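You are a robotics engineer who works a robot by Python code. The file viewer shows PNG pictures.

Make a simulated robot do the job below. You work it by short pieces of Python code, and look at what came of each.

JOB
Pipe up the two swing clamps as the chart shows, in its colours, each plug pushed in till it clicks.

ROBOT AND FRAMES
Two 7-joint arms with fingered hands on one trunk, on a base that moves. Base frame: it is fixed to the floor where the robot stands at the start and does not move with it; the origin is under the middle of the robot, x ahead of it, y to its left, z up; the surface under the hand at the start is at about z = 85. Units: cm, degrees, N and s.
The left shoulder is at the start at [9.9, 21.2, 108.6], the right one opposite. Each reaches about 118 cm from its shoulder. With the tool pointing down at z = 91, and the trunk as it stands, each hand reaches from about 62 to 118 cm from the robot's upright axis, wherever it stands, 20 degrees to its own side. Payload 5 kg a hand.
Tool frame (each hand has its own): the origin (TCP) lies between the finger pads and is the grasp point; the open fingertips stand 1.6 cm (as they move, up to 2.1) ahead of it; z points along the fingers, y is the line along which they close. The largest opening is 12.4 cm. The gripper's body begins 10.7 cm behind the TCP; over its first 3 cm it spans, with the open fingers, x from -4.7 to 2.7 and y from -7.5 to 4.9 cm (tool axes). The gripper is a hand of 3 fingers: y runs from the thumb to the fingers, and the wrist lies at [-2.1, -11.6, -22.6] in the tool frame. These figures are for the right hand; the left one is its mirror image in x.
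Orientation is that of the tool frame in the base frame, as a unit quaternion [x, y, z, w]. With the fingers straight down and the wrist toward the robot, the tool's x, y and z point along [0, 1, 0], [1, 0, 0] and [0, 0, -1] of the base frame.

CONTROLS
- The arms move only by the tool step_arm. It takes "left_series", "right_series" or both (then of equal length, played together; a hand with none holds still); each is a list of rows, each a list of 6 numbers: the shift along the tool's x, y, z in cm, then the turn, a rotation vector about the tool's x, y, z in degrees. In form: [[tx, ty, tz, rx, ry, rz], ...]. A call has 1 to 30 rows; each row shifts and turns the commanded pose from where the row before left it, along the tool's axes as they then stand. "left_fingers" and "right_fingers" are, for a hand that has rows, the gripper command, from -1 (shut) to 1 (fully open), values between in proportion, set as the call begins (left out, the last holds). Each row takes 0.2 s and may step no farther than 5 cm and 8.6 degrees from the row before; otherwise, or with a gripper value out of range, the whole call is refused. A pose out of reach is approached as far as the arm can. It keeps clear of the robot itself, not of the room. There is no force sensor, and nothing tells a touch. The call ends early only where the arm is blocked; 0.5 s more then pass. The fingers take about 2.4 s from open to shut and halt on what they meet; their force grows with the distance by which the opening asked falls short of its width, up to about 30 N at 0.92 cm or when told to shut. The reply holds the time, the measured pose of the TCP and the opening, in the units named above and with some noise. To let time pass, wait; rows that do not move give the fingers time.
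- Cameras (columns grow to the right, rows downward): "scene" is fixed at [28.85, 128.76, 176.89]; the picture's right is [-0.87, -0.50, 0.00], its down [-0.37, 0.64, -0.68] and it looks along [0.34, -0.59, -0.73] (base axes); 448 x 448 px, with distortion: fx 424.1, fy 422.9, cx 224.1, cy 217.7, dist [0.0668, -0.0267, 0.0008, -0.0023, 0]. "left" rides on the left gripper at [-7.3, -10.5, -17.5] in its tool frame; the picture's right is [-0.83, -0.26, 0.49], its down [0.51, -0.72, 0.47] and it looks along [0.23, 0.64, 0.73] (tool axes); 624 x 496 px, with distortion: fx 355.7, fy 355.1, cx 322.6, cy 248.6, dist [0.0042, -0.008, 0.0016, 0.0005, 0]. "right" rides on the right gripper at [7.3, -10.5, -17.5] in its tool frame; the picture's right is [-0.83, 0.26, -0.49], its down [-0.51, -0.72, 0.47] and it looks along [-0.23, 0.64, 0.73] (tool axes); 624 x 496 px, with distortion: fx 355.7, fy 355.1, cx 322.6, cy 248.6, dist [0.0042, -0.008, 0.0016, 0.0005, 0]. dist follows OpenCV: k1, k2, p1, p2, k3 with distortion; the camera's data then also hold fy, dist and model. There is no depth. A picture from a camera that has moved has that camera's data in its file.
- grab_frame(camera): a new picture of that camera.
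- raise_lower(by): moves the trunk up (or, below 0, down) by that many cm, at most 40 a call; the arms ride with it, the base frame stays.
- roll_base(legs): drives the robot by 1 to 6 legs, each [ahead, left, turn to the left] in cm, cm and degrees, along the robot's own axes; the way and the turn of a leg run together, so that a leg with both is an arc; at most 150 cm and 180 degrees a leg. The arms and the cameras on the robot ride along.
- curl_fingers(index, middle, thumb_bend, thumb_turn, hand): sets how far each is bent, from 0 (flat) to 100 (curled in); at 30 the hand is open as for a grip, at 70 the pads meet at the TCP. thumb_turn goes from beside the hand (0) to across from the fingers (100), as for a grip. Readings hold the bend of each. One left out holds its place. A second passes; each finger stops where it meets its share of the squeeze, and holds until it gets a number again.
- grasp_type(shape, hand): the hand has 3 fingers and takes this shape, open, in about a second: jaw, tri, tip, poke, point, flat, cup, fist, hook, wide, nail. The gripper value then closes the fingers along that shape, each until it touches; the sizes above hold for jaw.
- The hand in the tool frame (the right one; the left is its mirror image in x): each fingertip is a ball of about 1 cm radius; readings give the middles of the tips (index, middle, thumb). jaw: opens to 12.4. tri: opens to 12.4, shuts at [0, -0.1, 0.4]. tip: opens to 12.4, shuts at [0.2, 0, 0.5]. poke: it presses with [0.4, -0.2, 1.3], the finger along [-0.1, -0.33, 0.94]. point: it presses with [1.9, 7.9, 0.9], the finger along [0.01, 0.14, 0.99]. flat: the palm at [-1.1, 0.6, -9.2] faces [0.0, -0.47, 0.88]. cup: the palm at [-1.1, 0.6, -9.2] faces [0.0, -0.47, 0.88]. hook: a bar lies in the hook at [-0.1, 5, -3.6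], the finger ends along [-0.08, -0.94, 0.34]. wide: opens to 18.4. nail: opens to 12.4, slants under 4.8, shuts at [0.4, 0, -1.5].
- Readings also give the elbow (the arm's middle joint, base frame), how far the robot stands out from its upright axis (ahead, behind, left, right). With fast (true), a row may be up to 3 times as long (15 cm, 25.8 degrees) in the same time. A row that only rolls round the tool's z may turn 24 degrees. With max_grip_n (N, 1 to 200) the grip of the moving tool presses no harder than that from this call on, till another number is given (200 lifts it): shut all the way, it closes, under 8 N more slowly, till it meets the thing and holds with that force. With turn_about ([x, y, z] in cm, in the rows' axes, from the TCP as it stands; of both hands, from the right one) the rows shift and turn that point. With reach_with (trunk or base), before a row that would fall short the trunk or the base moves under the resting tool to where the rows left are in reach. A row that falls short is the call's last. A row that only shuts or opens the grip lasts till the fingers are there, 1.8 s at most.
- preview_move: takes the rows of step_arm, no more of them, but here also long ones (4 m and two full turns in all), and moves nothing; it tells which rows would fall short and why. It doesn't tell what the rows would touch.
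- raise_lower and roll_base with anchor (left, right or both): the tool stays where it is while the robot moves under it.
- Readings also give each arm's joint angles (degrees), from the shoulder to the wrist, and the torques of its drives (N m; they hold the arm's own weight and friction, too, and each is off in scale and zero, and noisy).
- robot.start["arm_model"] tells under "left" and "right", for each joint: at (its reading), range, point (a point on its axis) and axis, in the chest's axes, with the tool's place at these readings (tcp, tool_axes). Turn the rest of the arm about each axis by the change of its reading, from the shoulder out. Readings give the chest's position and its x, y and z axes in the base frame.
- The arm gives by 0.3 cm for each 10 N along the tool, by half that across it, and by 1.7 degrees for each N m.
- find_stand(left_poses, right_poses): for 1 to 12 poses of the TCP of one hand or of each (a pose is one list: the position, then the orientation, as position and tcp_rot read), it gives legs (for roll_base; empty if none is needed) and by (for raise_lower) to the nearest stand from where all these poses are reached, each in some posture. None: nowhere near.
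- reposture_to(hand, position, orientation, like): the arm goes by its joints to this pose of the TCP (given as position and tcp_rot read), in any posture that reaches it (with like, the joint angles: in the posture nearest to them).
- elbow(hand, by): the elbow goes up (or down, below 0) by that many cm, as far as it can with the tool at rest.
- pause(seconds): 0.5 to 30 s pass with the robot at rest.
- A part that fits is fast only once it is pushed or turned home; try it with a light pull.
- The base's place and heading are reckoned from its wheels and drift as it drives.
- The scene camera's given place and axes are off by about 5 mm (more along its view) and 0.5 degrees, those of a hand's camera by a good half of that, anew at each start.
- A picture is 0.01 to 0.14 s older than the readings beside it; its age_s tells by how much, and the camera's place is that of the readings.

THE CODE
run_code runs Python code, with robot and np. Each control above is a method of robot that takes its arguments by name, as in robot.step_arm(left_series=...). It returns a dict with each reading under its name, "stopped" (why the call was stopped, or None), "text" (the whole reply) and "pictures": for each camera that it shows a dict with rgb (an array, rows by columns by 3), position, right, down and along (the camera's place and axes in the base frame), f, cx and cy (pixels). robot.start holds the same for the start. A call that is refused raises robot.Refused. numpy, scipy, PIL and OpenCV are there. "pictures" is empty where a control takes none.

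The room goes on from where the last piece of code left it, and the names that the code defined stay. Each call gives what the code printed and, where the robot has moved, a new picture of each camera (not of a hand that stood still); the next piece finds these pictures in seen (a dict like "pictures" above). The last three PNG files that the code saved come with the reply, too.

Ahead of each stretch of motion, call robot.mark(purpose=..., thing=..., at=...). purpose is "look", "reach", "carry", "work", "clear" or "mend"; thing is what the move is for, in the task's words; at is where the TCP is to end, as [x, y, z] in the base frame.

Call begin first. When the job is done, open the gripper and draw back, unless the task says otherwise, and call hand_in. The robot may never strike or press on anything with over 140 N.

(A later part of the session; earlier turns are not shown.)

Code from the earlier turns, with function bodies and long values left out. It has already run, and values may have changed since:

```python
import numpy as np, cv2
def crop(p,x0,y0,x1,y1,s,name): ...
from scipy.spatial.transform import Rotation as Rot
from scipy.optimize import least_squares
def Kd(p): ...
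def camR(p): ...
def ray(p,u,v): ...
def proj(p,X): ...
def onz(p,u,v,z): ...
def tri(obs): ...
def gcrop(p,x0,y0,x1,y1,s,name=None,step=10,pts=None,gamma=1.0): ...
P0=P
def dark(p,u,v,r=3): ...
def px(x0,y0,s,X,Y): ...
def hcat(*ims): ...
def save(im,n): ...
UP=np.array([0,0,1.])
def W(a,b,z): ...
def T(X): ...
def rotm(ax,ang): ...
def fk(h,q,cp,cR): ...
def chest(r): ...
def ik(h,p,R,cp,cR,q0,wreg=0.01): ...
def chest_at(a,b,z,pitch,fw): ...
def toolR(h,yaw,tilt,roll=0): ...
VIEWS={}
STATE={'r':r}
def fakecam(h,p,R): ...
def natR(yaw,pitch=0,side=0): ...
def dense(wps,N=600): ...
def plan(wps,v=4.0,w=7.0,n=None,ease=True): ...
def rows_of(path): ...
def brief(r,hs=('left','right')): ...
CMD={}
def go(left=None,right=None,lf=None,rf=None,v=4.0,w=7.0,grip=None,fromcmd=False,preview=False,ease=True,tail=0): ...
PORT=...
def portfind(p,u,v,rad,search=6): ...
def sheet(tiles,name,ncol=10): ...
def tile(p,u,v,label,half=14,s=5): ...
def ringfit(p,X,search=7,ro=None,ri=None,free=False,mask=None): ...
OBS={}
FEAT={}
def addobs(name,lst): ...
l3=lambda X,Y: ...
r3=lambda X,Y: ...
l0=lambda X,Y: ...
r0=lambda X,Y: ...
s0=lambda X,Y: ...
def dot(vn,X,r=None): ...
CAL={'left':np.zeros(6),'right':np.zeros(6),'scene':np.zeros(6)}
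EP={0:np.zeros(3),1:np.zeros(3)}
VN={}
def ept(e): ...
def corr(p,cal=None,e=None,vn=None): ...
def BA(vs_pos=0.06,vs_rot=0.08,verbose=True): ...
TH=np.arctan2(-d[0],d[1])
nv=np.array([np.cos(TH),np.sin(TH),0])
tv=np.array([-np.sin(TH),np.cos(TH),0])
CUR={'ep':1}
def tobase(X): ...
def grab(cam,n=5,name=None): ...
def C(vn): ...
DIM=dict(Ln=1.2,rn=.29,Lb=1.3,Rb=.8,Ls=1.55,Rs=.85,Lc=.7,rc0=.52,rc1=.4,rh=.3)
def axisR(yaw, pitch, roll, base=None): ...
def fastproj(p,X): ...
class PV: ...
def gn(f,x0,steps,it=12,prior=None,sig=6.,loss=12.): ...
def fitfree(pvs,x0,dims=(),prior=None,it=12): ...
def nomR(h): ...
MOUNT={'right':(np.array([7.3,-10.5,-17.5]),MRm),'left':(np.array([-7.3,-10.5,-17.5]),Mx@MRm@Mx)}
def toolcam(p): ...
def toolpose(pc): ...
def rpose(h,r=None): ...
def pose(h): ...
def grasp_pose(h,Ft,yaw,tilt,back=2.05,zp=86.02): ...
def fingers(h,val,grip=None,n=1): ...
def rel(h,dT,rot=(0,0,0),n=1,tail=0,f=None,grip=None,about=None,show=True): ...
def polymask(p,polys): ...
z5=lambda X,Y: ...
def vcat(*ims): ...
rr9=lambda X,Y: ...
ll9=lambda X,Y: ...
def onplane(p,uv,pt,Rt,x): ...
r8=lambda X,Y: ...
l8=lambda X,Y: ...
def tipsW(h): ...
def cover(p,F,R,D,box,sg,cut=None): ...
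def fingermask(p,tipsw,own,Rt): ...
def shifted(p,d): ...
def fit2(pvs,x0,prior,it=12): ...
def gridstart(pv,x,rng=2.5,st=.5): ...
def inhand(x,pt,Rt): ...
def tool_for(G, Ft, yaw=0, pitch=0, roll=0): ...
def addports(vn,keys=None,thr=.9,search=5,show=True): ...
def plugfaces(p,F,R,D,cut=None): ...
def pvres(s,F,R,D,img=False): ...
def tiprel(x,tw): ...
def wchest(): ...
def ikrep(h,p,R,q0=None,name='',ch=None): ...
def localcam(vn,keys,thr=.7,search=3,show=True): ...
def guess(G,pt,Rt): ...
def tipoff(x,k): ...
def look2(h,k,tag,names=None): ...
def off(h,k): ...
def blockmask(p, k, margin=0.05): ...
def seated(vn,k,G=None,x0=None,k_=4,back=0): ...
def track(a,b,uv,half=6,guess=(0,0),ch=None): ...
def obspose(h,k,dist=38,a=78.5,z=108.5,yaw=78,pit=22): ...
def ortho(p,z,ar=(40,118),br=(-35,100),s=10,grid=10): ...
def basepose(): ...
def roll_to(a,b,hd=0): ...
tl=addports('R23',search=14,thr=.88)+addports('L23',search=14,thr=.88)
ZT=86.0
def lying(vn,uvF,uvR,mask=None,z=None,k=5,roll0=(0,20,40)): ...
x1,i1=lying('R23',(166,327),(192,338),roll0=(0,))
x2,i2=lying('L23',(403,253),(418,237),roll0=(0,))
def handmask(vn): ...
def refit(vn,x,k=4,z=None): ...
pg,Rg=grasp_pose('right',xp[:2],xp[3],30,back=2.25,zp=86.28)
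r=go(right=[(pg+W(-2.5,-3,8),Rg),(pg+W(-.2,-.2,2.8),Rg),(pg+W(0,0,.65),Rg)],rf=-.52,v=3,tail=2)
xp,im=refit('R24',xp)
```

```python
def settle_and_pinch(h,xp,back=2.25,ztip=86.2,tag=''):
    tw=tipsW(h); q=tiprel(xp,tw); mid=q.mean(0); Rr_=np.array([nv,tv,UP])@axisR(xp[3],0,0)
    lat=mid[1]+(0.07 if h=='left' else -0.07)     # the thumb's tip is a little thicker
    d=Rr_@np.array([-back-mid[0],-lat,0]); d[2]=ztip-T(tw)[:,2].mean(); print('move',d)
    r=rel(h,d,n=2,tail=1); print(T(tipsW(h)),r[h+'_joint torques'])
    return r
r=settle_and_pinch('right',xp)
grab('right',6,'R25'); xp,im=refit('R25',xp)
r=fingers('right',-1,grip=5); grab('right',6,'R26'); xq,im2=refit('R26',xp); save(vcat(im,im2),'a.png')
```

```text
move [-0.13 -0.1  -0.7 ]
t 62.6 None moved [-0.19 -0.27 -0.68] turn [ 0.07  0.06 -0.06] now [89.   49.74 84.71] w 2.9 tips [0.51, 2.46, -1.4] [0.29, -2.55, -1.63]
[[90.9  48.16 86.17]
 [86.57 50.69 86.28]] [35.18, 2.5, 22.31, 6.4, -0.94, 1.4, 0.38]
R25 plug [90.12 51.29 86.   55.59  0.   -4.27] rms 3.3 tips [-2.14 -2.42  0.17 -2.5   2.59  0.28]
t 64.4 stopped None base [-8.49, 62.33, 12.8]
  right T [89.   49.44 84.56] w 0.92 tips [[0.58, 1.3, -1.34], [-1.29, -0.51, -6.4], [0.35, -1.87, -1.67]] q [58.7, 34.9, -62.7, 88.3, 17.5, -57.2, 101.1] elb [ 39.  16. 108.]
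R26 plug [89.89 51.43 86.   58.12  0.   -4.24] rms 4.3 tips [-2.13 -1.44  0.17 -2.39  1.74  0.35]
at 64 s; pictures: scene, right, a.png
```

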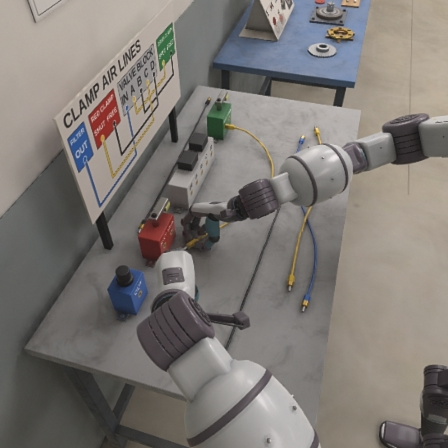

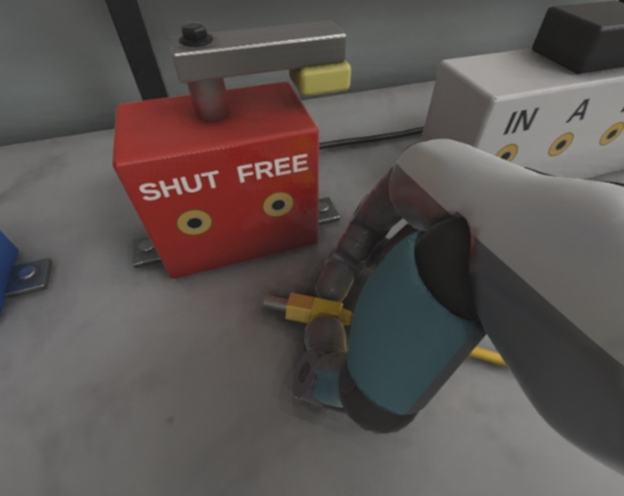

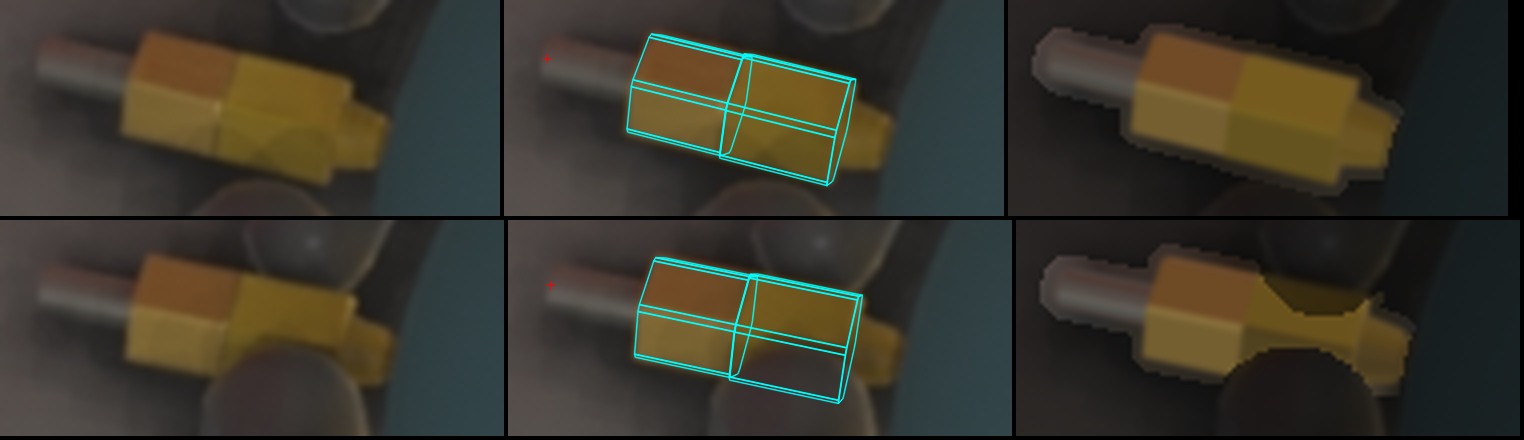

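```python
def showhand(vn,k=6):
    h=VIEWS[vn]['cam']; ca=(335 if h=='left' else 310); return gcrop(VIEWS[vn],ca-55,270,ca+55,345,k,gamma=.75)
G0=inhand(xq,*toolpose(C('R26')))
robot.mark(purpose='carry',thing='yellow plug to port A of the valve block',at=tobase(W(92.5,30,88.5)))
r=rel('right',(-.6,-.3,2.4),n=3,tail=0); r=fingers('right',-1,grip=16,n=2)
grab('right',6,'R27'); save(hcat(showhand('R26'),showhand('R27')),'a.png')
```

```text
t 65.4 None moved [-0.78 -0.26  2.36] turn [-0.07  0.05 -0.09] now [88.22 49.47 87.08] w 0.82 tips [0.52, 1.15, -1.53] [0.36, -1.82, -1.71]
t 66.1 stopped None base [-8.48, 62.33, 12.8]
  right T [88.18 49.2  87.02] w 0.68 tips [[0.59, 1.15, -1.38], [-1.29, -0.27, -6.91], [0.36, -1.77, -1.51]] q [59.4, 36.4, -62.4, 91.6, 18.8, -59.5, 101.1] elb [ 39.  15. 108.]
at 66 s; pictures: scene, right, a.png
```

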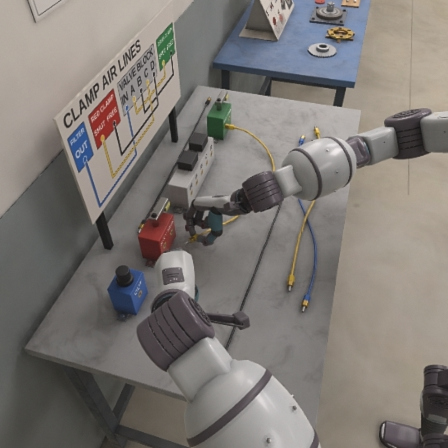

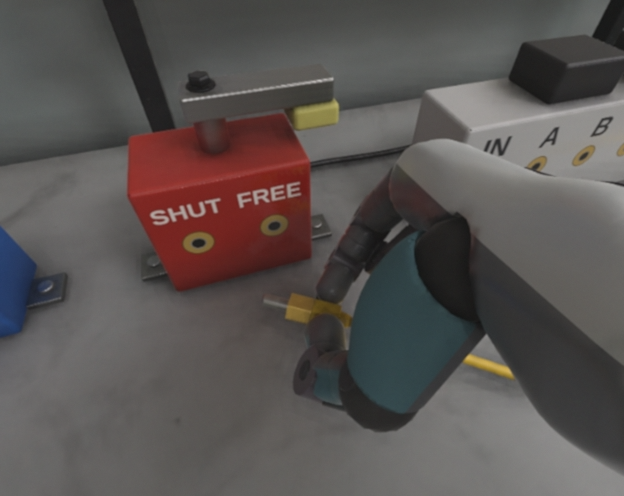

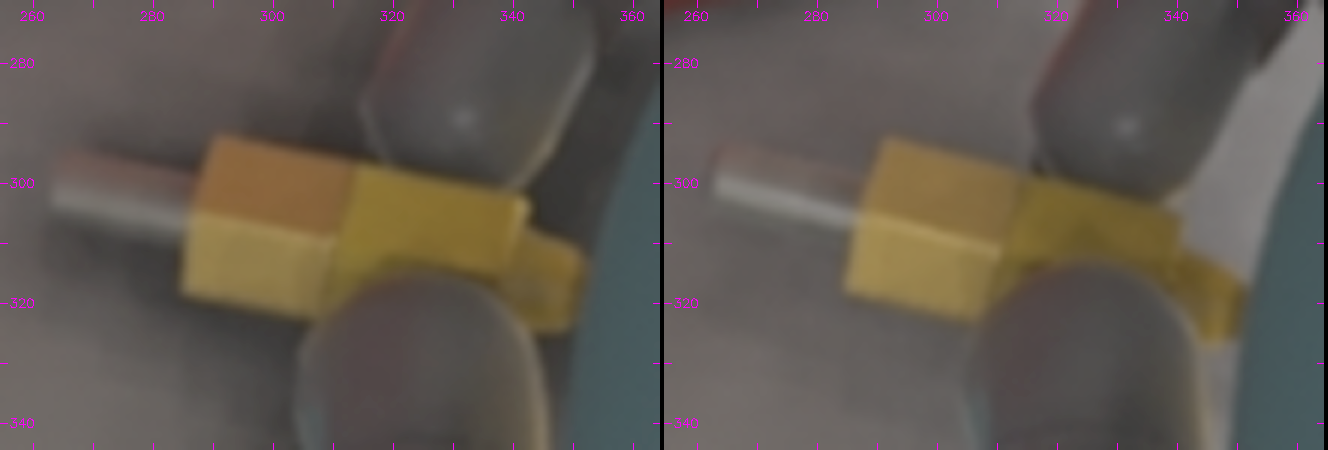

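```python
xq2=xq.copy(); xq2[4]=7; xq2[2]+=.05; G=inhand(xq2,*toolpose(C('R26')))
A_=T(PORT['A'])
wps=[tool_for(G,(86,46.5,90.5),48),tool_for(G,(83.5,38.5,91),24),tool_for(G,(85.5,31.3,90),4),tool_for(G,(A_[0]-4,A_[1],A_[2]),0)]
po,Ro=obspose('left','A',dist=41,a=79)
r=go(right=wps,left=[(W(83,72,102),natR(-68,20)),(po,Ro)],v=2.5,w=6,tail=2); brief(r)
save(look2('right','A','28'),'a.png')
```

```text
left 16 rows; off [ 0.16 -0.1   0.04] [-0.16 -0.08  0.18]
right 16 rows; off [-0.04 -0.06 -0.07] [0.19 0.   0.14]
t 69.8 stopped None base [-8.48, 62.33, 12.8]
  left T [89.48 56.2  96.24] w 3.11 tips [[-0.39, 2.54, -1.47], [1.32, -0.4, -5.66], [-0.22, -2.6, -1.6]] q [63.5, 14.5, -38.0, 63.8, 85.8, -64.5, -58.6] elb [ 47.  93. 107.]
  right T [88.25 29.5  88.2 ] w 0.56 tips [[0.6, 1.08, -1.42], [-1.3, -0.29, -7.07], [0.28, -1.69, -1.64]] q [60.6, 32.6, -54.7, 81.7, 12.0, -99.0, 131.6] elb [ 40.  18. 109.]
at 70 s; pictures: scene, right, left, a.png
```

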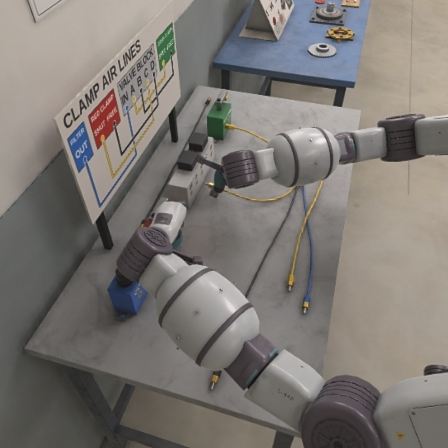

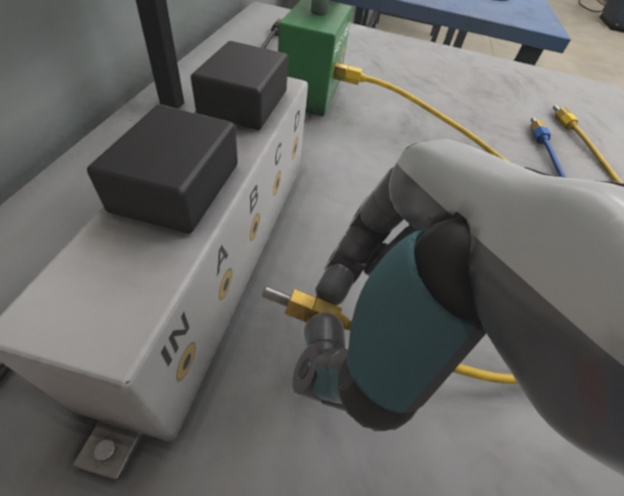

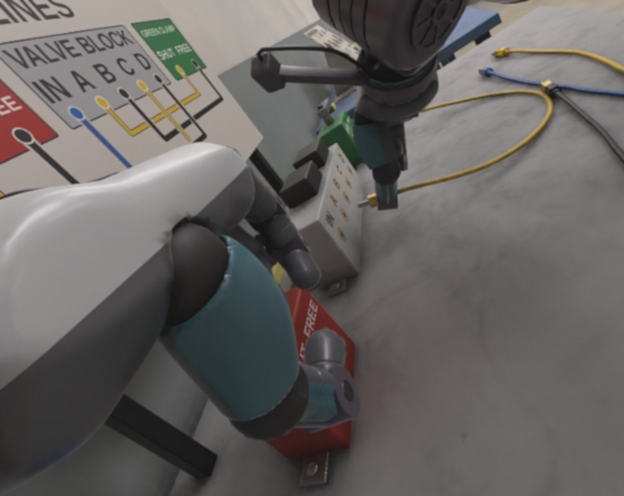

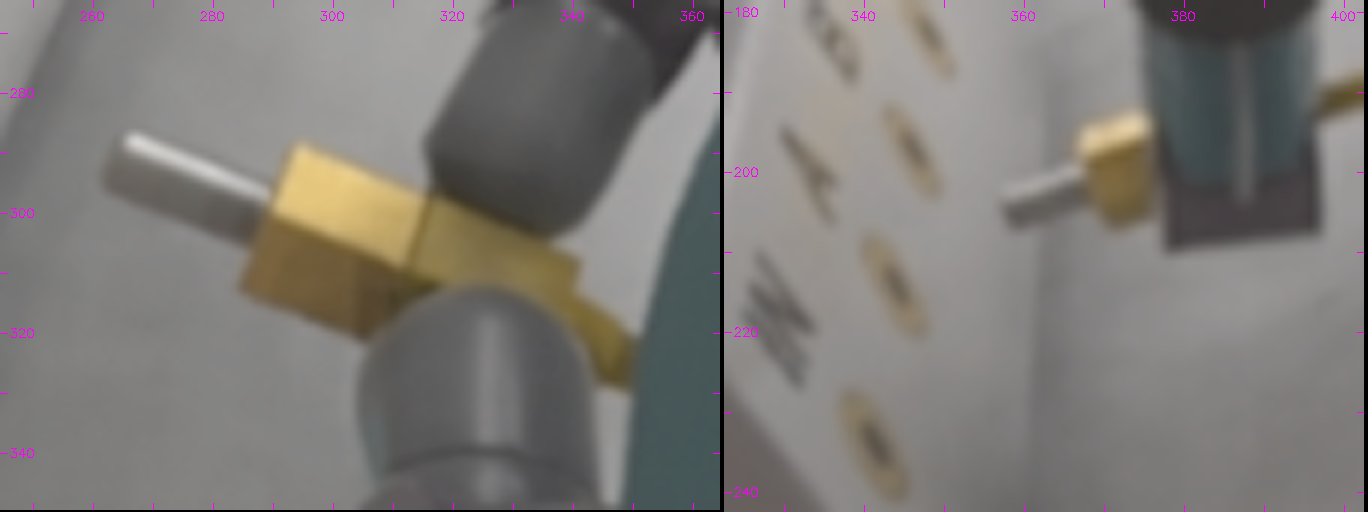

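```python
def regcam(vn,keys=None,thr=.8,search=3,show=True,sp=.1,sr=.12):
    # camera pose corrected by the ports it sees (weak prior: the read pose)
    p=VIEWS[vn]; q=corr(p); ob=[]
    for k in (keys or [k for k in PORT if k not in DONE]):
        f=ringfit(q,PORT[k],search,ro=.98 if k in('IN','A','B','C','D') else .91,ri=.36)
        if f and f[1]>thr: ob.append((k,f[0],f[1]))
    if not ob: print(vn,'no ports'); return q
    X=np.array([PORT[k] for k,_,_ in ob]); uv=np.array([u for _,u,_ in ob]); sg=np.array([.1+2*(1-s) for _,_,s in ob])[:,None]
    s=least_squares(lambda v:np.r_[((fastproj(corr(p,vn=v),X)-uv)/sg).ravel(),v[:3]/sp,v[3:]/sr],np.zeros(6),loss='soft_l1')
    q2=corr(p,vn=s.x); p['ob']=ob
    if show: print(vn,'ports',[(k,round(sc,2)) for k,_,sc in ob],'shift',(uv-fastproj(q,X)).mean(0),'left %.2f'%np.abs(uv-fastproj(q2,X)).max(),s.x)
    return q2
DONE={'GS'}
def thumbmask(p,tw,pt,Rt,h):
    m=fingermask(p,tw,False,Rt).astype(np.uint8); s=1 if h=='right' else -1
    t=Rt.T@(tw[1]-pt); ip=t+[-.1*s,-2.6,-.85]; an=np.linspace(0,2*np.pi,16)
    pts=np.array([ip+[x,1.2*np.cos(a),1.2*np.sin(a)] for x in(-1.38,1.38) for a in an]+[ip+[x,y,-3] for x in(-1.4,1.4) for y in(-1,1.2)])
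    cv2.fillConvexPoly(m,cv2.convexHull(np.round(fastproj(p,pts@Rt.T+pt)).astype(np.int32)),0)
    return cv2.erode(m,np.ones((2,2),np.uint8)).astype(bool)
_pf2=plugfaces
def pvres(s,F,R,D,img=False):
    c=cover(s.p,F,R,D,s.box,s.sg,s.cut); ls=list(c); A=np.array([x[s.m] for x in c.values()]).T
    B=np.c_[A,s.bg*(1-A.sum(1))[:,None]]; mu=s.y.mean(0); n=B.shape[1]
    Q=[];t=[]
    def eq(w,d,val=None):
        if all(l in ls for l in d):
            q=np.zeros(n)
            for l,k in d.items(): q[ls.index(l)]=k*w
            Q.append(q); t.append(np.zeros(3) if val is None else w*(np.array(val)-mu))
    eq(.7,{1:1},(80,78,74)); eq(.5,{7:1},(80,78,74)); eq(.5,{8:1},(80,78,74)); eq(.6,{1:1,2:-1}); eq(.6,{7:1,6:-1}); eq(1,{8:1,1:-.5,7:-.5})
    for j in range(2,7): eq(.3,{j:1},(125,122,118))
    for j in range(2,6): eq(.3,{j:1,j+1:-1})
    for b in (15,29):
        for j in range(0,12,2):
            nb=[l for l in (b+(j+1)%12,b+(j-1)%12) if l in ls]
            if nb: eq(.5 if (b==15 and len(nb)==2) else 2.,{b+j:1,**{l:-1/len(nb) for l in nb}})
        for j in range(1,12,2): eq(.25,{b+j:1,b+(j+2)%12:-1}); eq(.4,{b+j:1,b+12:-1}); eq(.3,{b+j:1,b+13:-1})
    for b in (43,57):
        for j in range(10): eq(1.,{b+j:1,b+j+1:-1})
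    Q=np.array(Q);t=np.array(t)
    co=np.linalg.solve(B.T@B+Q.T@Q+.02*np.eye(n),B.T@(s.y-mu)+Q.T@t); e=B@co+mu-s.y
    if img:
        x0,y0,w,h=s.box; a=s.p['rgb'][y0:y0+h,x0:x0+w].copy(); b=a//2; b[s.m]=np.clip(e+s.y,0,255); return a,b
    M=np.array([[.5,.2,.1],[.6,-.0,-.2],[.3,-.3,.1]])
    return np.r_[(e@M).ravel(),np.sqrt(((Q@co-t)**2).sum()/16+1e-9)*np.ones(16)*.6]
PV.res=pvres
def plugfaces(p,F,R,D,cut=None):
    ax=R[:,0]; o=p['position']
    v=o-F; v=v-(v@ax)*ax; v/=np.linalg.norm(v); Rv=np.array([ax,v,np.cross(ax,v)]).T
    Ln=D['Ln'] if cut is None else max(min(D['Ln'],cut),.1); s1=-D['Lb']; s2=s1-D['Ls']; s3=s2-D['Lc']
    hexa=np.radians(np.ravel([[60*j-3.5,60*j+3.5] for j in range(6)])); k6=np.cos(np.radians(30))/np.cos(np.radians(26.5))
    cyl=np.radians([-90,-50,-30,-12,12,30,50,90,130,180,230]); sym=[0,1,2,3,4,5,6,6,6,0,0]
    ch=0.07 if cut is None or cut>=D['Ln'] else 0.0
    parts=[(0,Ln-ch,D['rn'],D['rn'],cyl,Rv,sym),(s1,0,D['Rb']*k6,D['Rb']*k6,hexa,R,range(12)),(s2,s1,D['Rs']*k6,D['Rs']*k6,hexa,R,range(12)),(s3,s2,D['rc1'],D['rc0'],cyl,Rv,range(11)),(s3-1.2,s3,D['rh'],D['rh'],cyl,Rv,range(11))]
    if ch: parts.append((Ln-ch,Ln,D['rn'],D['rn']-.05,cyl,Rv,[-63]*11))
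    so=(o-F)@ax; order=sorted(range(len(parts)),key=lambda i:-max(parts[i][0]-so,so-parts[i][1]))
    out=[]
    for i in order:
        a,b,ra,rb,an,Q,lb=parts[i]; n=len(an); e=np.outer(np.cos(an),Q[:,1])+np.outer(np.sin(an),Q[:,2])
        A=F+a*ax+ra*e; B=F+b*ax+rb*e; uA=fastproj(p,A); uB=fastproj(p,B)
        vis=(np.cross(np.roll(A,-1,0)-A,B-A)*(o-A)).sum(1)>0
        for j in range(n):
            k=(j+1)%n
            if vis[j]: out.append((1+i*14+lb[j],np.array([uA[j],uA[k],uB[k],uB[j]])))
        if so<a and i in(1,2): out.append((1+i*14+12,uA))
        if so>b and i in(1,2,5): out.append((1+i*14+13,uB))
    return out
def measure(h,k,tag,G,own=None,obs=None,pitches=(0,6,12),extra=None):
    o='right' if h=='left' else 'left'; vo,vb=h[0].upper()+tag,o[0].upper()+tag
    po=regcam(vo,own); pb=regcam(vb,obs)
    pt,Rt=toolpose(po); tw=np.array(VIEWS[vo]['r'][h+'_fingertips'])[[0,2]]@Rt.T+pt
    m1=fingermask(po,tw,True,Rt); m2=thumbmask(pb,tw,pt,Rt,h)
    if extra is not None: m1=m1&extra[0]; m2=m2&extra[1]
    x0=guess(G,pt,Rt); sgn=-.07 if h=='left' else .07; cands=[]
    for dp in pitches:
        x=x0.copy(); x[4]+=dp; x[2]+=dp*.035
        for it in range(2):
            pv=PV(po,W(*x[:3]),axisR(*x[3:]),mask=m1,pad=5 if it==0 else 3.5); pit=x[4]
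            x=fitfree([pv],x,prior=lambda y:np.array([(y[4]-pit)/.1,(tiprel(y,tw)[:,1].mean()-sgn)/.005]),it=8)[0]
        pvs=[PV(po,W(*x[:3]),axisR(*x[3:]),mask=m1,pad=3.5),PV(pb,W(*x[:3]),axisR(*x[3:]),mask=m2,pad=3,smin=-5.2)]
        oo=fit2(pvs,x,lambda y:np.r_[y[6:]/[.15,.03],(tiprel(y,tw)[:,1].mean()-sgn)/.06],it=12); x=oo[0]
        print('  start',dp,'->',x,'rms %.2f'%oo[3],'tip off',tipoff(x,k),'tips',tiprel(x,tw).ravel()); cands.append((oo[3],x,pvs))
    _,x,pvs=min(cands,key=lambda c:c[0]); x=x[:6]
    ax=axisR(*x[3:6])[:,0]; pts=[W(*x[:3])+s*ax for s in (1.52,0,-1.38,-3,-4,-5,-6)]; uv=fastproj(pvs[1].p,W(*x[:3])-1.5*ax)
    im=vcat(*[pv.show(W(*x[:3]),axisR(*x[3:6]),k=kk) for pv,kk in zip(pvs,(4,7))],gcrop(pb,uv[0]-55,uv[1]-28,uv[0]+55,uv[1]+28,9,pts=fastproj(pvs[1].p,np.array(pts+[PORT[k]])),gamma=.75))
    REG[h]=(toolpose(corr(VIEWS[vo])),(pt,Rt))
    return inhand(x,pt,Rt),x,im
REG={}
G,x,im=measure('right','A','28',G,own=['IN','A','B','C','D'],obs=['IN','A','B','C','D']); save(im,'a.png')
```

```text
R28 ports [('IN', np.float64(0.91)), ('A', np.float64(0.89)), ('B', np.float64(0.93)), ('C', np.float64(0.93)), ('D', np.float64(0.94))] shift [ 3.03 -1.64] left 0.10 [ 0.06  0.22  0.02  0.03 -0.03 -0.01]
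L28 ports [('IN', np.float64(0.88)), ('A', np.float64(0.92)), ('B', np.float64(0.94)), ('C', np.float64(0.95)), ('D', np.float64(0.88))] shift [0.16 0.37] left 0.38 [ 0.02 -0.04  0.05  0.03 -0.02 -0.03]
  start 0 -> [90.66 29.94 89.64 -2.27  7.32  4.25  0.23 -0.01] rms 7.68 tip off [-2.3  -0.04  0.3 ] tips [-2.12 -1.17  0.58 -2.5   1.59  0.72]
  start 6 -> [90.68 29.94 89.62  0.06 11.14  4.42  0.19 -0.  ] rms 7.23 tip off [-2.3   0.01  0.38] tips [-2.14 -1.08  0.75 -2.4   1.7   0.89]
  start 12 -> [90.68 29.96 89.66 -0.03 11.21  4.64  0.32  0.01] rms 7.15 tip off [-2.3   0.03  0.42] tips [-2.14 -1.1   0.72 -2.41  1.68  0.86]
at 70 s; pictures: a.png
```

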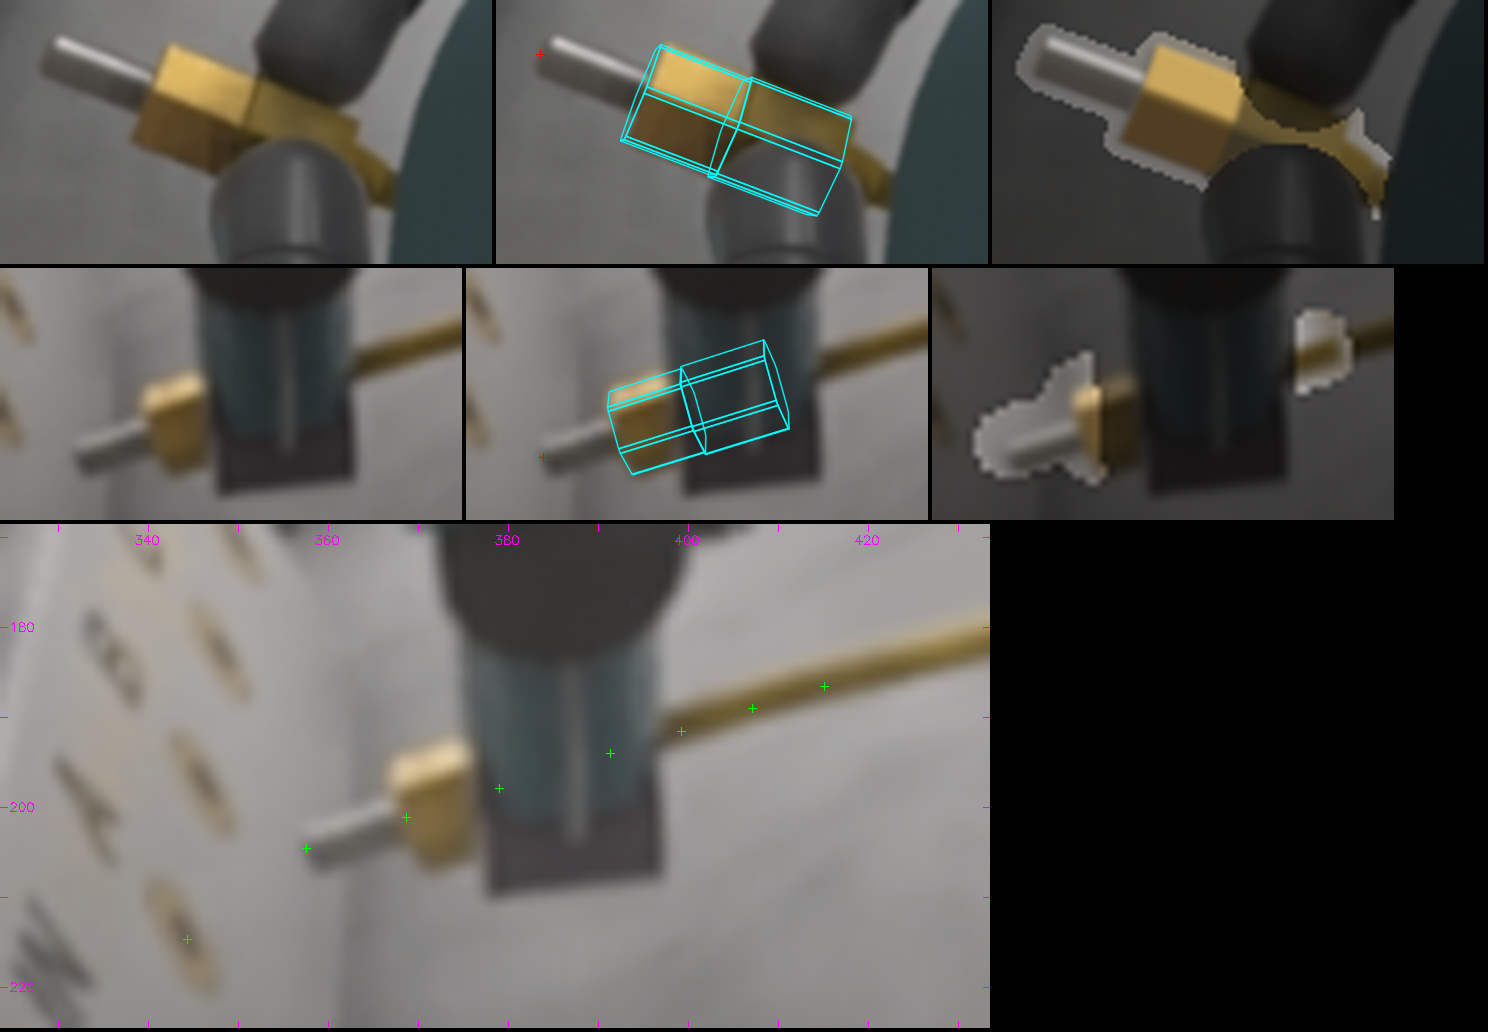

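```python
from scipy.ndimage import map_coordinates as mc
def ballfit(vn,idx,rad,a0,a1):
    p=VIEWS[vn]; tc=toolcam(p); X=np.array(p['r'][p['cam']+'_fingertips'][idx]) if 'r' in p else None
    c=fastproj(tc,X); R0=356*rad/((X-tc['position'])@tc['along']); g=p['rgb'].astype(float).mean(2); pts=[]
    for a in np.radians(np.linspace(a0,a1,25)):
        rs=np.arange(R0-5,R0+5,.1); v=mc(g,[c[1]+rs*np.sin(a),c[0]+rs*np.cos(a)],order=3); d=np.gradient(v); i=d.argmax(); pts.append(c+rs[i]*np.array([np.cos(a),np.sin(a)]))
    pts=np.array(pts); s=least_squares(lambda x:np.r_[np.linalg.norm(pts-x[:2],axis=1)-x[2],(x[2]-R0)*.5],[*c,R0],loss='soft_l1',f_scale=.3)
    im=gcrop(p,c[0]-25,c[1]-25,c[0]+25,c[1]+25,7,pts=np.vstack([pts,s.x[:2]]),gamma=.7)
    print(vn,X,'pred',c,R0,'fit',s.x); return X,s.x[:2],im
VIEWS['R3']['r']=VIEWS['R4']['r']
o1=ballfit('L4',0,.9,-30,140); o2=ballfit('R3',0,.9,70,220); o3=ballfit('R23',1+1,1.1,190,330); o4=ballfit('L8',2,1.1,200,340); o5=ballfit('R22',2,1.1,190,330)
save(hcat(o1[2],o2[2],o3[2],o4[2],o5[2]),'a.png')
```

```text
L4 [-0.1   2.94  0.55] pred [314.49 284.86] 13.610063998797028 fit [315.13 284.52  13.63]
R3 [0.88 7.1  0.43] pred [334.65 234.18] 12.372993247219615 fit [335.71 232.33  12.47]
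R23 [ 0.32 -2.45 -1.56] pred [319.35 348.95] 21.204422894286584 fit [320.87 345.58  20.51]
L8 [-0.26 -2.51 -1.62] pred [322.08 349.41] 21.26066101914428 fit [323.13 346.8   19.68]
R22 [ 0.32 -2.45 -1.56] pred [319.35 348.95] 21.204422894286584 fit [320.93 345.09  18.97]
at 70 s; pictures: a.png
```

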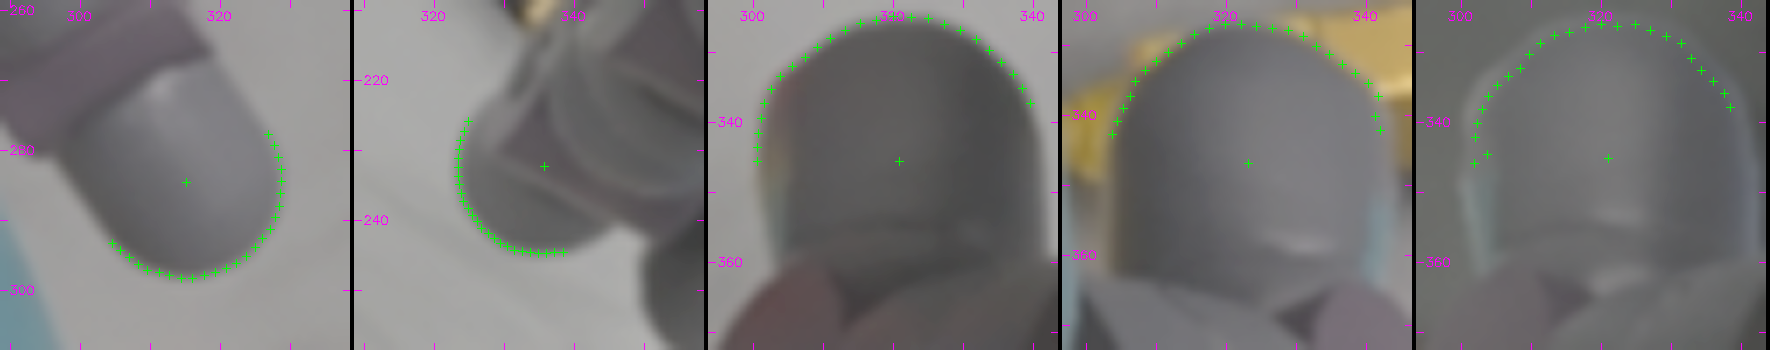

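```python
TOOLOBS=[('left',o1[0],o1[1]),('right',o2[0],o2[1]),('right',o3[0],o3[1]),('left',o4[0],o4[1])]
def BA(vs_pos=0.06,vs_rot=0.08,verbose=True):
    vns=sorted({v for v,k in OBS}); hv=[v for v in vns if VIEWS[v]['cam']!='scene']
    ks=sorted({k for v,k in OBS}); eps=[e for e in EP if e!=1]
    ALL={**PORT,**FEAT}
    x0=np.r_[CAL['left'],CAL['right'],CAL['scene'],np.ravel([EP[e] for e in eps]),np.ravel([VN.get(v,np.zeros(6)) for v in hv]),np.ravel([ALL[k] for k in ks])]
    byv={v:[k for vv,k in OBS if vv==v] for v in vns}; uvs={v:np.array([OBS[(v,k)] for k in byv[v]]) for v in vns}
    sgs={v:np.array([(.15 if k in PORT and v!='S0' else .45) for k in byv[v]])[:,None] for v in vns}; cache={}
    def un(x):
        cal=dict(zip(['left','right','scene'],x[:18].reshape(3,6))); i=18
        ep=dict(zip(eps,x[i:i+3*len(eps)].reshape(-1,3))); ep[1]=np.zeros(3); i+=3*len(eps)
        vn=dict(zip(hv,x[i:i+6*len(hv)].reshape(-1,6))); i+=6*len(hv)
        return cal,ep,vn,dict(zip(ks,x[i:].reshape(-1,3)))
    def f(x,rep=False):
        cal,ep,vn,X=un(x); out=[]
        for v in vns:
            p=VIEWS[v]; key=(v,cal[p['cam']].tobytes(),ep[p['ep']].tobytes(),vn[v].tobytes() if v in vn else b'')
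            if key not in cache:
                if len(cache)>3000: cache.clear()
                cache[key]=corr(p,cal[p['cam']],ep[p['ep']],vn.get(v))
            e=fastproj(cache[key],np.array([X[k] for k in byv[v]]))-uvs[v]
            if rep: print(v,'rms %.2f'%np.sqrt((e**2).mean()),vn.get(v),end='; ')
            out.append((e/sgs[v]).ravel())
        for h,Xt,uv in TOOLOBS:
            q=dict(P0[h]); q['position']=MOUNT[h][0]+MOUNT[h][1]@cal[h][:3]; q['right'],q['down'],q['along']=(MOUNT[h][1]@Rot.from_rotvec(np.radians(cal[h][3:])).as_matrix()).T
            out.append((fastproj(q,Xt)-uv)/1.2)
        for c,(sp,sr) in dict(left=(.2,.3),right=(.2,.3),scene=(.6,.5)).items(): out.append(cal[c]/np.r_[[sp]*3,[sr]*3])
        for e in eps: out.append(ep[e]/[1.5,1.5,1.])
        for v in hv: out.append(vn[v]/np.r_[[vs_pos]*3,[vs_rot]*3])
        pk=[k for k in PORT if k in X]; zs=np.array([X[k][2] for k in pk]); out.append((zs-zs.mean())/.03)
        vb=[k for k in ['IN','A','B','C','D'] if k in X]
        for i in range(len(vb)-2): out.append((X[vb[i]]-2*X[vb[i+1]]+X[vb[i+2]])/.01)
        return np.concatenate(out)
    s=least_squares(f,x0,loss='soft_l1',f_scale=2,max_nfev=12)
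    cal,ep,vn,X=un(s.x); CAL.update(cal); EP.update(ep); VN.update(vn)
    for k in ks: (PORT if k in PORT else FEAT)[k]=X[k]
    if verbose: f(s.x,True); print()
    print('cost %.1f'%s.cost,len(s.fun)-len(s.x),CAL['left'],CAL['right'],'ep',EP[CUR['ep']],'A',T(PORT['A']),'RS',T(PORT['RS']),'GF',T(PORT['GF']))
def keep(vn):
    for k,uv,sc in VIEWS[vn].get('ob',[]): OBS[(vn,k)]=uv
regcam('R24',['RS','RF','A','B'],search=4)
for vn in ['R24','R28','L28']: keep(vn)
BA()
G,x,im=measure('right','A','28',G,own=['IN','A','B','C','D'],obs=['IN','A','B','C','D'],pitches=(-6,-2,2)); save(im,'a.png')
```

```text
R24 ports [('RS', np.float64(0.94)), ('RF', np.float64(0.83)), ('A', np.float64(0.95)), ('B', np.float64(0.95))] shift [-1.59 -1.19] left 0.19 [-0.11 -0.04  0.01 -0.02  0.02 -0.07]
L0 rms 0.16 [ 0.07 -0.03 -0.02 -0.   -0.05  0.01]; L1 rms 0.03 [-0.04  0.03 -0.    0.12  0.11  0.01]; L13 rms 0.10 [-0.   -0.04 -0.02  0.01  0.01 -0.03]; L2 rms 0.03 [-0.01 -0.    0.02 -0.01  0.01 -0.01]; L23 rms 0.05 [-0.03 -0.01 -0.02 -0.02  0.04 -0.02]; L28 rms 0.13 [-0.   -0.03  0.03 -0.01 -0.01 -0.02]; L3 rms 0.27 [ 0.01  0.02  0.02 -0.01 -0.05  0.04]; R0 rms 0.35 [-0.01 -0.02 -0.02 -0.04  0.03  0.02]; R1 rms 0.03 [-0.    0.02 -0.    0.07  0.02 -0.01]; R13 rms 0.05 [ 0.01 -0.01  0.01  0.02 -0.01 -0.01]; R2 rms 0.04 [-0.01 -0.01 -0.   -0.02  0.03  0.  ]; R23 rms 0.05 [ 0.04 -0.   -0.02  0.   -0.02 -0.03]; R24 rms 0.03 [-0.05 -0.07 -0.01 -0.02  0.02 -0.04]; R28 rms 0.04 [ 0.06  0.12  0.01  0.03 -0.02  0.03]; R3 rms 0.22 [ 0.03  0.04  0.07  0.06 -0.09 -0.  ]; S0 rms 0.10 None; 
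cost 40.8 206 [-0.01  0.09 -0.07  0.07 -0.17  0.66] [ 0.22  0.05 -0.08 -0.15  0.03  0.13] ep [0.1  0.27 0.13] A [94.46 29.93 89.53] RS [94.47 55.52 89.54] GF [94.47 -5.24 89.53]
R28 ports [('IN', np.float64(0.91)), ('A', np.float64(0.89)), ('B', np.float64(0.93)), ('C', np.float64(0.93)), ('D', np.float64(0.94))] shift [ 2.12 -0.84] left 0.08 [ 0.06  0.12  0.01  0.02 -0.03  0.03]
L28 ports [('IN', np.float64(0.88)), ('A', np.float64(0.92)), ('B', np.float64(0.94)), ('C', np.float64(0.95)), ('D', np.float64(0.88))] shift [-0.01  0.42] left 0.27 [ 0.01 -0.04  0.04  0.02 -0.01 -0.04]
  start -6 -> [90.68 29.93 89.61 -0.64 10.11  4.37  0.2  -0.01] rms 7.33 tip off [-2.29 -0.01  0.35] tips [-2.15 -1.2   0.71 -2.45  1.58  0.85]
  start -2 -> [90.69 29.95 89.63  0.65 12.02  5.45  0.25 -0.  ] rms 7.10 tip off [-2.29  0.04  0.42] tips [-2.16 -1.16  0.76 -2.39  1.62  0.9 ]
  start 2 -> [90.68 29.94 89.62  0.71 12.24  5.61  0.22 -0.  ] rms 7.03 tip off [-2.29  0.03  0.41] tips [-2.15 -1.15  0.78 -2.38  1.63  0.92]
at 70 s; pictures: a.png
```

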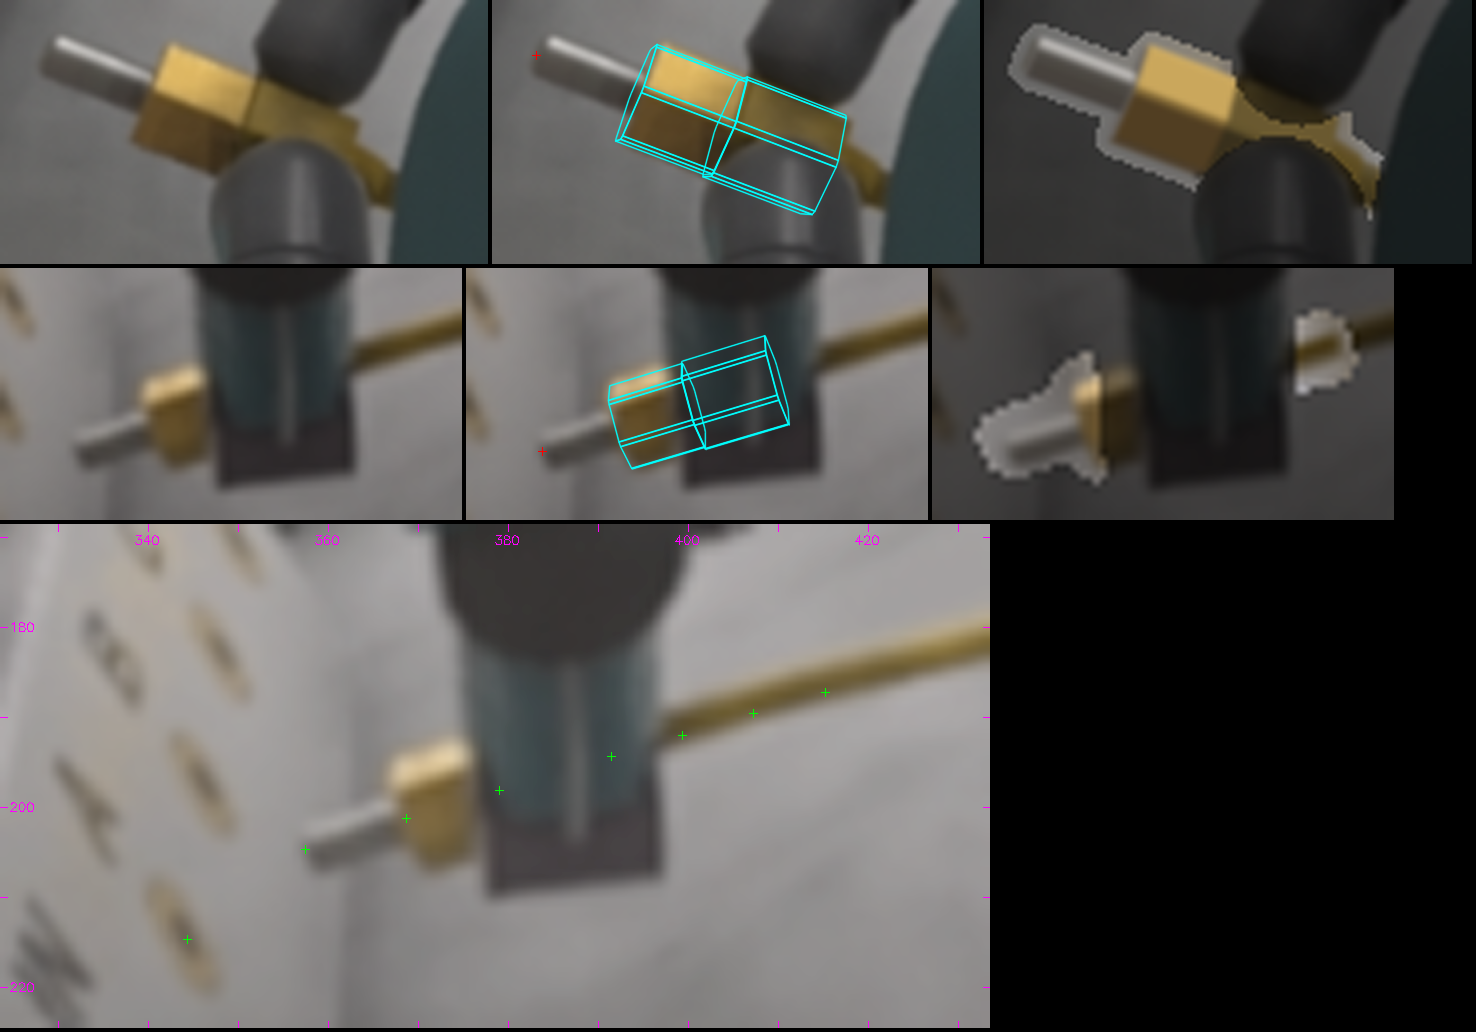

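```python
def hosecentre(p,x,m,s0=-4.0,s1=-4.9):
    F=W(*x[:3]); ax=axisR(*x[3:6])[:,0]; out=[]; im=p['rgb'].astype(float)
    for s in np.arange(-3.7,-6.01,-.15):
        c=fastproj(p,F+s*ax); e=fastproj(p,F+(s+.5)*ax)-c; sc=np.linalg.norm(e)*2; e/=np.linalg.norm(e); n=np.array([-e[1],e[0]])
        t=np.arange(-7,7.01,.25); uv=c+t[:,None]*n
        if not m[np.clip(np.round(uv[8:-8,1]).astype(int),0,495),np.clip(np.round(uv[8:-8,0]).astype(int),0,623)].all(): continue
        v=np.array([mc(im[...,k],[uv[:,1],uv[:,0]],order=1) for k in range(3)]).T
        bg=v[:5].mean(0)+(t[:,None]+6.5)/13*(v[-5:].mean(0)-v[:5].mean(0)); d=np.linalg.norm(v-bg,axis=1)
        w=np.clip(d/np.percentile(d,85),0,.8); w=np.clip(w-.2,0,None); out.append((s,c+n*(w@t)/w.sum()))
        if len(out)>=5: break
    return (np.mean([o[0] for o in out]),np.mean([o[1] for o in out],0)) if out else None
def measure(h,k,tag,G,own=None,obs=None,dps=(0,8),extra=None,hose=True,cams=None):
    o='right' if h=='left' else 'left'; vo,vb=h[0].upper()+tag,o[0].upper()+tag
    po,pb=cams or (regcam(vo,own),regcam(vb,obs))
    pt,Rt=toolpose(po); tw=np.array(VIEWS[vo]['r'][h+'_fingertips'])[[0,2]]@Rt.T+pt
    m1=fingermask(po,tw,True,Rt); m2=thumbmask(pb,tw,pt,Rt,h)
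    if extra is not None: m1=m1&extra[0]; m2=m2&extra[1]
    x0=guess(G,pt,Rt); sgn=YC[h]; cands=[]
    def ownfit(x,cons,pad=3.5):
        pv=PV(po,W(*x[:3]),axisR(*x[3:]),mask=m1,pad=pad); return fitfree([pv],x,prior=cons,it=8)[0],pv
    def inplane(x,dd,da):
        F=W(*x[:3]); R=axisR(*x[3:6]); rr=F-po['position']; rr/=np.linalg.norm(rr); n=np.cross(rr,R[:,0]); n/=np.linalg.norm(n)
        R2=np.array([nv,tv,UP])@rotm(n,np.radians(da))@R
        return np.array([*T(F+dd*rr),np.degrees(np.arctan2(R2[1,0],R2[0,0])),np.degrees(np.arcsin(R2[2,0])),np.degrees(np.arctan2(R2[2,1],R2[2,2]))])
    x=x0.copy(); pit=x[4]
    for pad in (6,3.5): x,pv=ownfit(x,lambda y:np.array([(y[4]-pit)/.1,(tiprel(y,tw)[:,1].mean()-sgn)/.005]),pad)
    for it in range(2):
        pw=PV(pb,W(*x[:3]),axisR(*x[3:]),mask=m2,pad=5 if it==0 else 3,smin=-1.3); hc=hosecentre(pb,x,m2) if hose else None
        def hres(y):
            if hc is None: return 0.
            F=W(*y[:3]); ax=axisR(*y[3:6])[:,0]; c=fastproj(pb,F+hc[0]*ax); e=fastproj(pb,F+(hc[0]+.5)*ax)-c; e/=np.linalg.norm(e)
            return ((hc[1]-c)@np.array([-e[1],e[0]]))/.12
        def f(u): y=inplane(x,u[0],u[1]); pw.p=shifted(pb,(u[2],0)); return pw.res(W(*y[:3]),axisR(*y[3:6]),DIM)
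        pr_=lambda u:np.array([hres(inplane(x,u[0],u[1])),(tiprel(inplane(x,u[0],u[1]),tw)[:,1].mean()-sgn)/.08,u[2]/.4])
        if it==0: u0=min(((f([a,b,0])**2).sum()/14**2+(pr_([a,b,0])**2).sum()*.3,a,b) for a in np.arange(-.45,.46,.15) for b in range(-21,22,3))[1:]
        else: u0=(0,0)
        oo=gn(f,[*u0,0],[.03,1,.25],prior=pr_,sig=14); f(oo[0]); x=inplane(x,*oo[0][:2]); z0,p0=x[2],x[4]
        x,pv=ownfit(x,lambda y:np.array([(y[4]-p0)/.05,(y[2]-z0)/.001]))
        print('  ',x,'obs rms %.1f du %.2f hose %.2f'%(oo[3],oo[0][2],hres(x)*.12),'TIP OFF',tipoff(x,k),'tips',tiprel(x,tw).ravel())
    ax=axisR(*x[3:6])[:,0]; pts=[W(*x[:3])+s*ax for s in (1.52,0,-1.38,-3,-4,-5,-6)]; uv=fastproj(pw.p,W(*x[:3])-1.5*ax)
    im=vcat(pv.show(W(*x[:3]),axisR(*x[3:6]),k=4),pw.show(W(*x[:3]),axisR(*x[3:6]),k=7),gcrop(pb,uv[0]-55,uv[1]-24,uv[0]+55,uv[1]+24,9,pts=fastproj(pw.p,np.array(pts+[PORT[k]])),gamma=.75))
    rp,rR=toolpose(corr(VIEWS[vo])); REG[h]=pt+Rt@inhand(x,pt,Rt)['f']-(rp+rR@inhand(x,pt,Rt)['f'])
    return inhand(x,pt,Rt),x,im
YC={'left':-.07,'right':.12}
G,x,im=measure('right','A','28',G,own=['IN','A','B','C','D'],obs=['IN','A','B','C','D']); save(im,'a.png'); print(T(REG['right']))
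```

```text
R28 ports [('IN', np.float64(0.91)), ('A', np.float64(0.89)), ('B', np.float64(0.93)), ('C', np.float64(0.93)), ('D', np.float64(0.94))] shift [ 2.12 -0.84] left 0.08 [ 0.06  0.12  0.01  0.02 -0.03  0.03]
L28 ports [('IN', np.float64(0.88)), ('A', np.float64(0.92)), ('B', np.float64(0.94)), ('C', np.float64(0.95)), ('D', np.float64(0.88))] shift [-0.01  0.42] left 0.27 [ 0.01 -0.04  0.04  0.02 -0.01 -0.04]
   [90.68 29.94 89.63 -0.78  9.9   4.55] obs rms 4.1 du 0.41 hose -0.00 TIP OFF [-2.29 -0.    0.36] tips [-2.15 -1.21  0.68 -2.46  1.56  0.82]
   [90.68 29.95 89.64 -0.52 10.11  4.37] obs rms 4.6 du 0.38 hose -0.01 TIP OFF [-2.29  0.01  0.38] tips [-2.15 -1.21  0.67 -2.45  1.57  0.82]
[0.1  0.11 0.  ]
at 70 s; pictures: a.png
```

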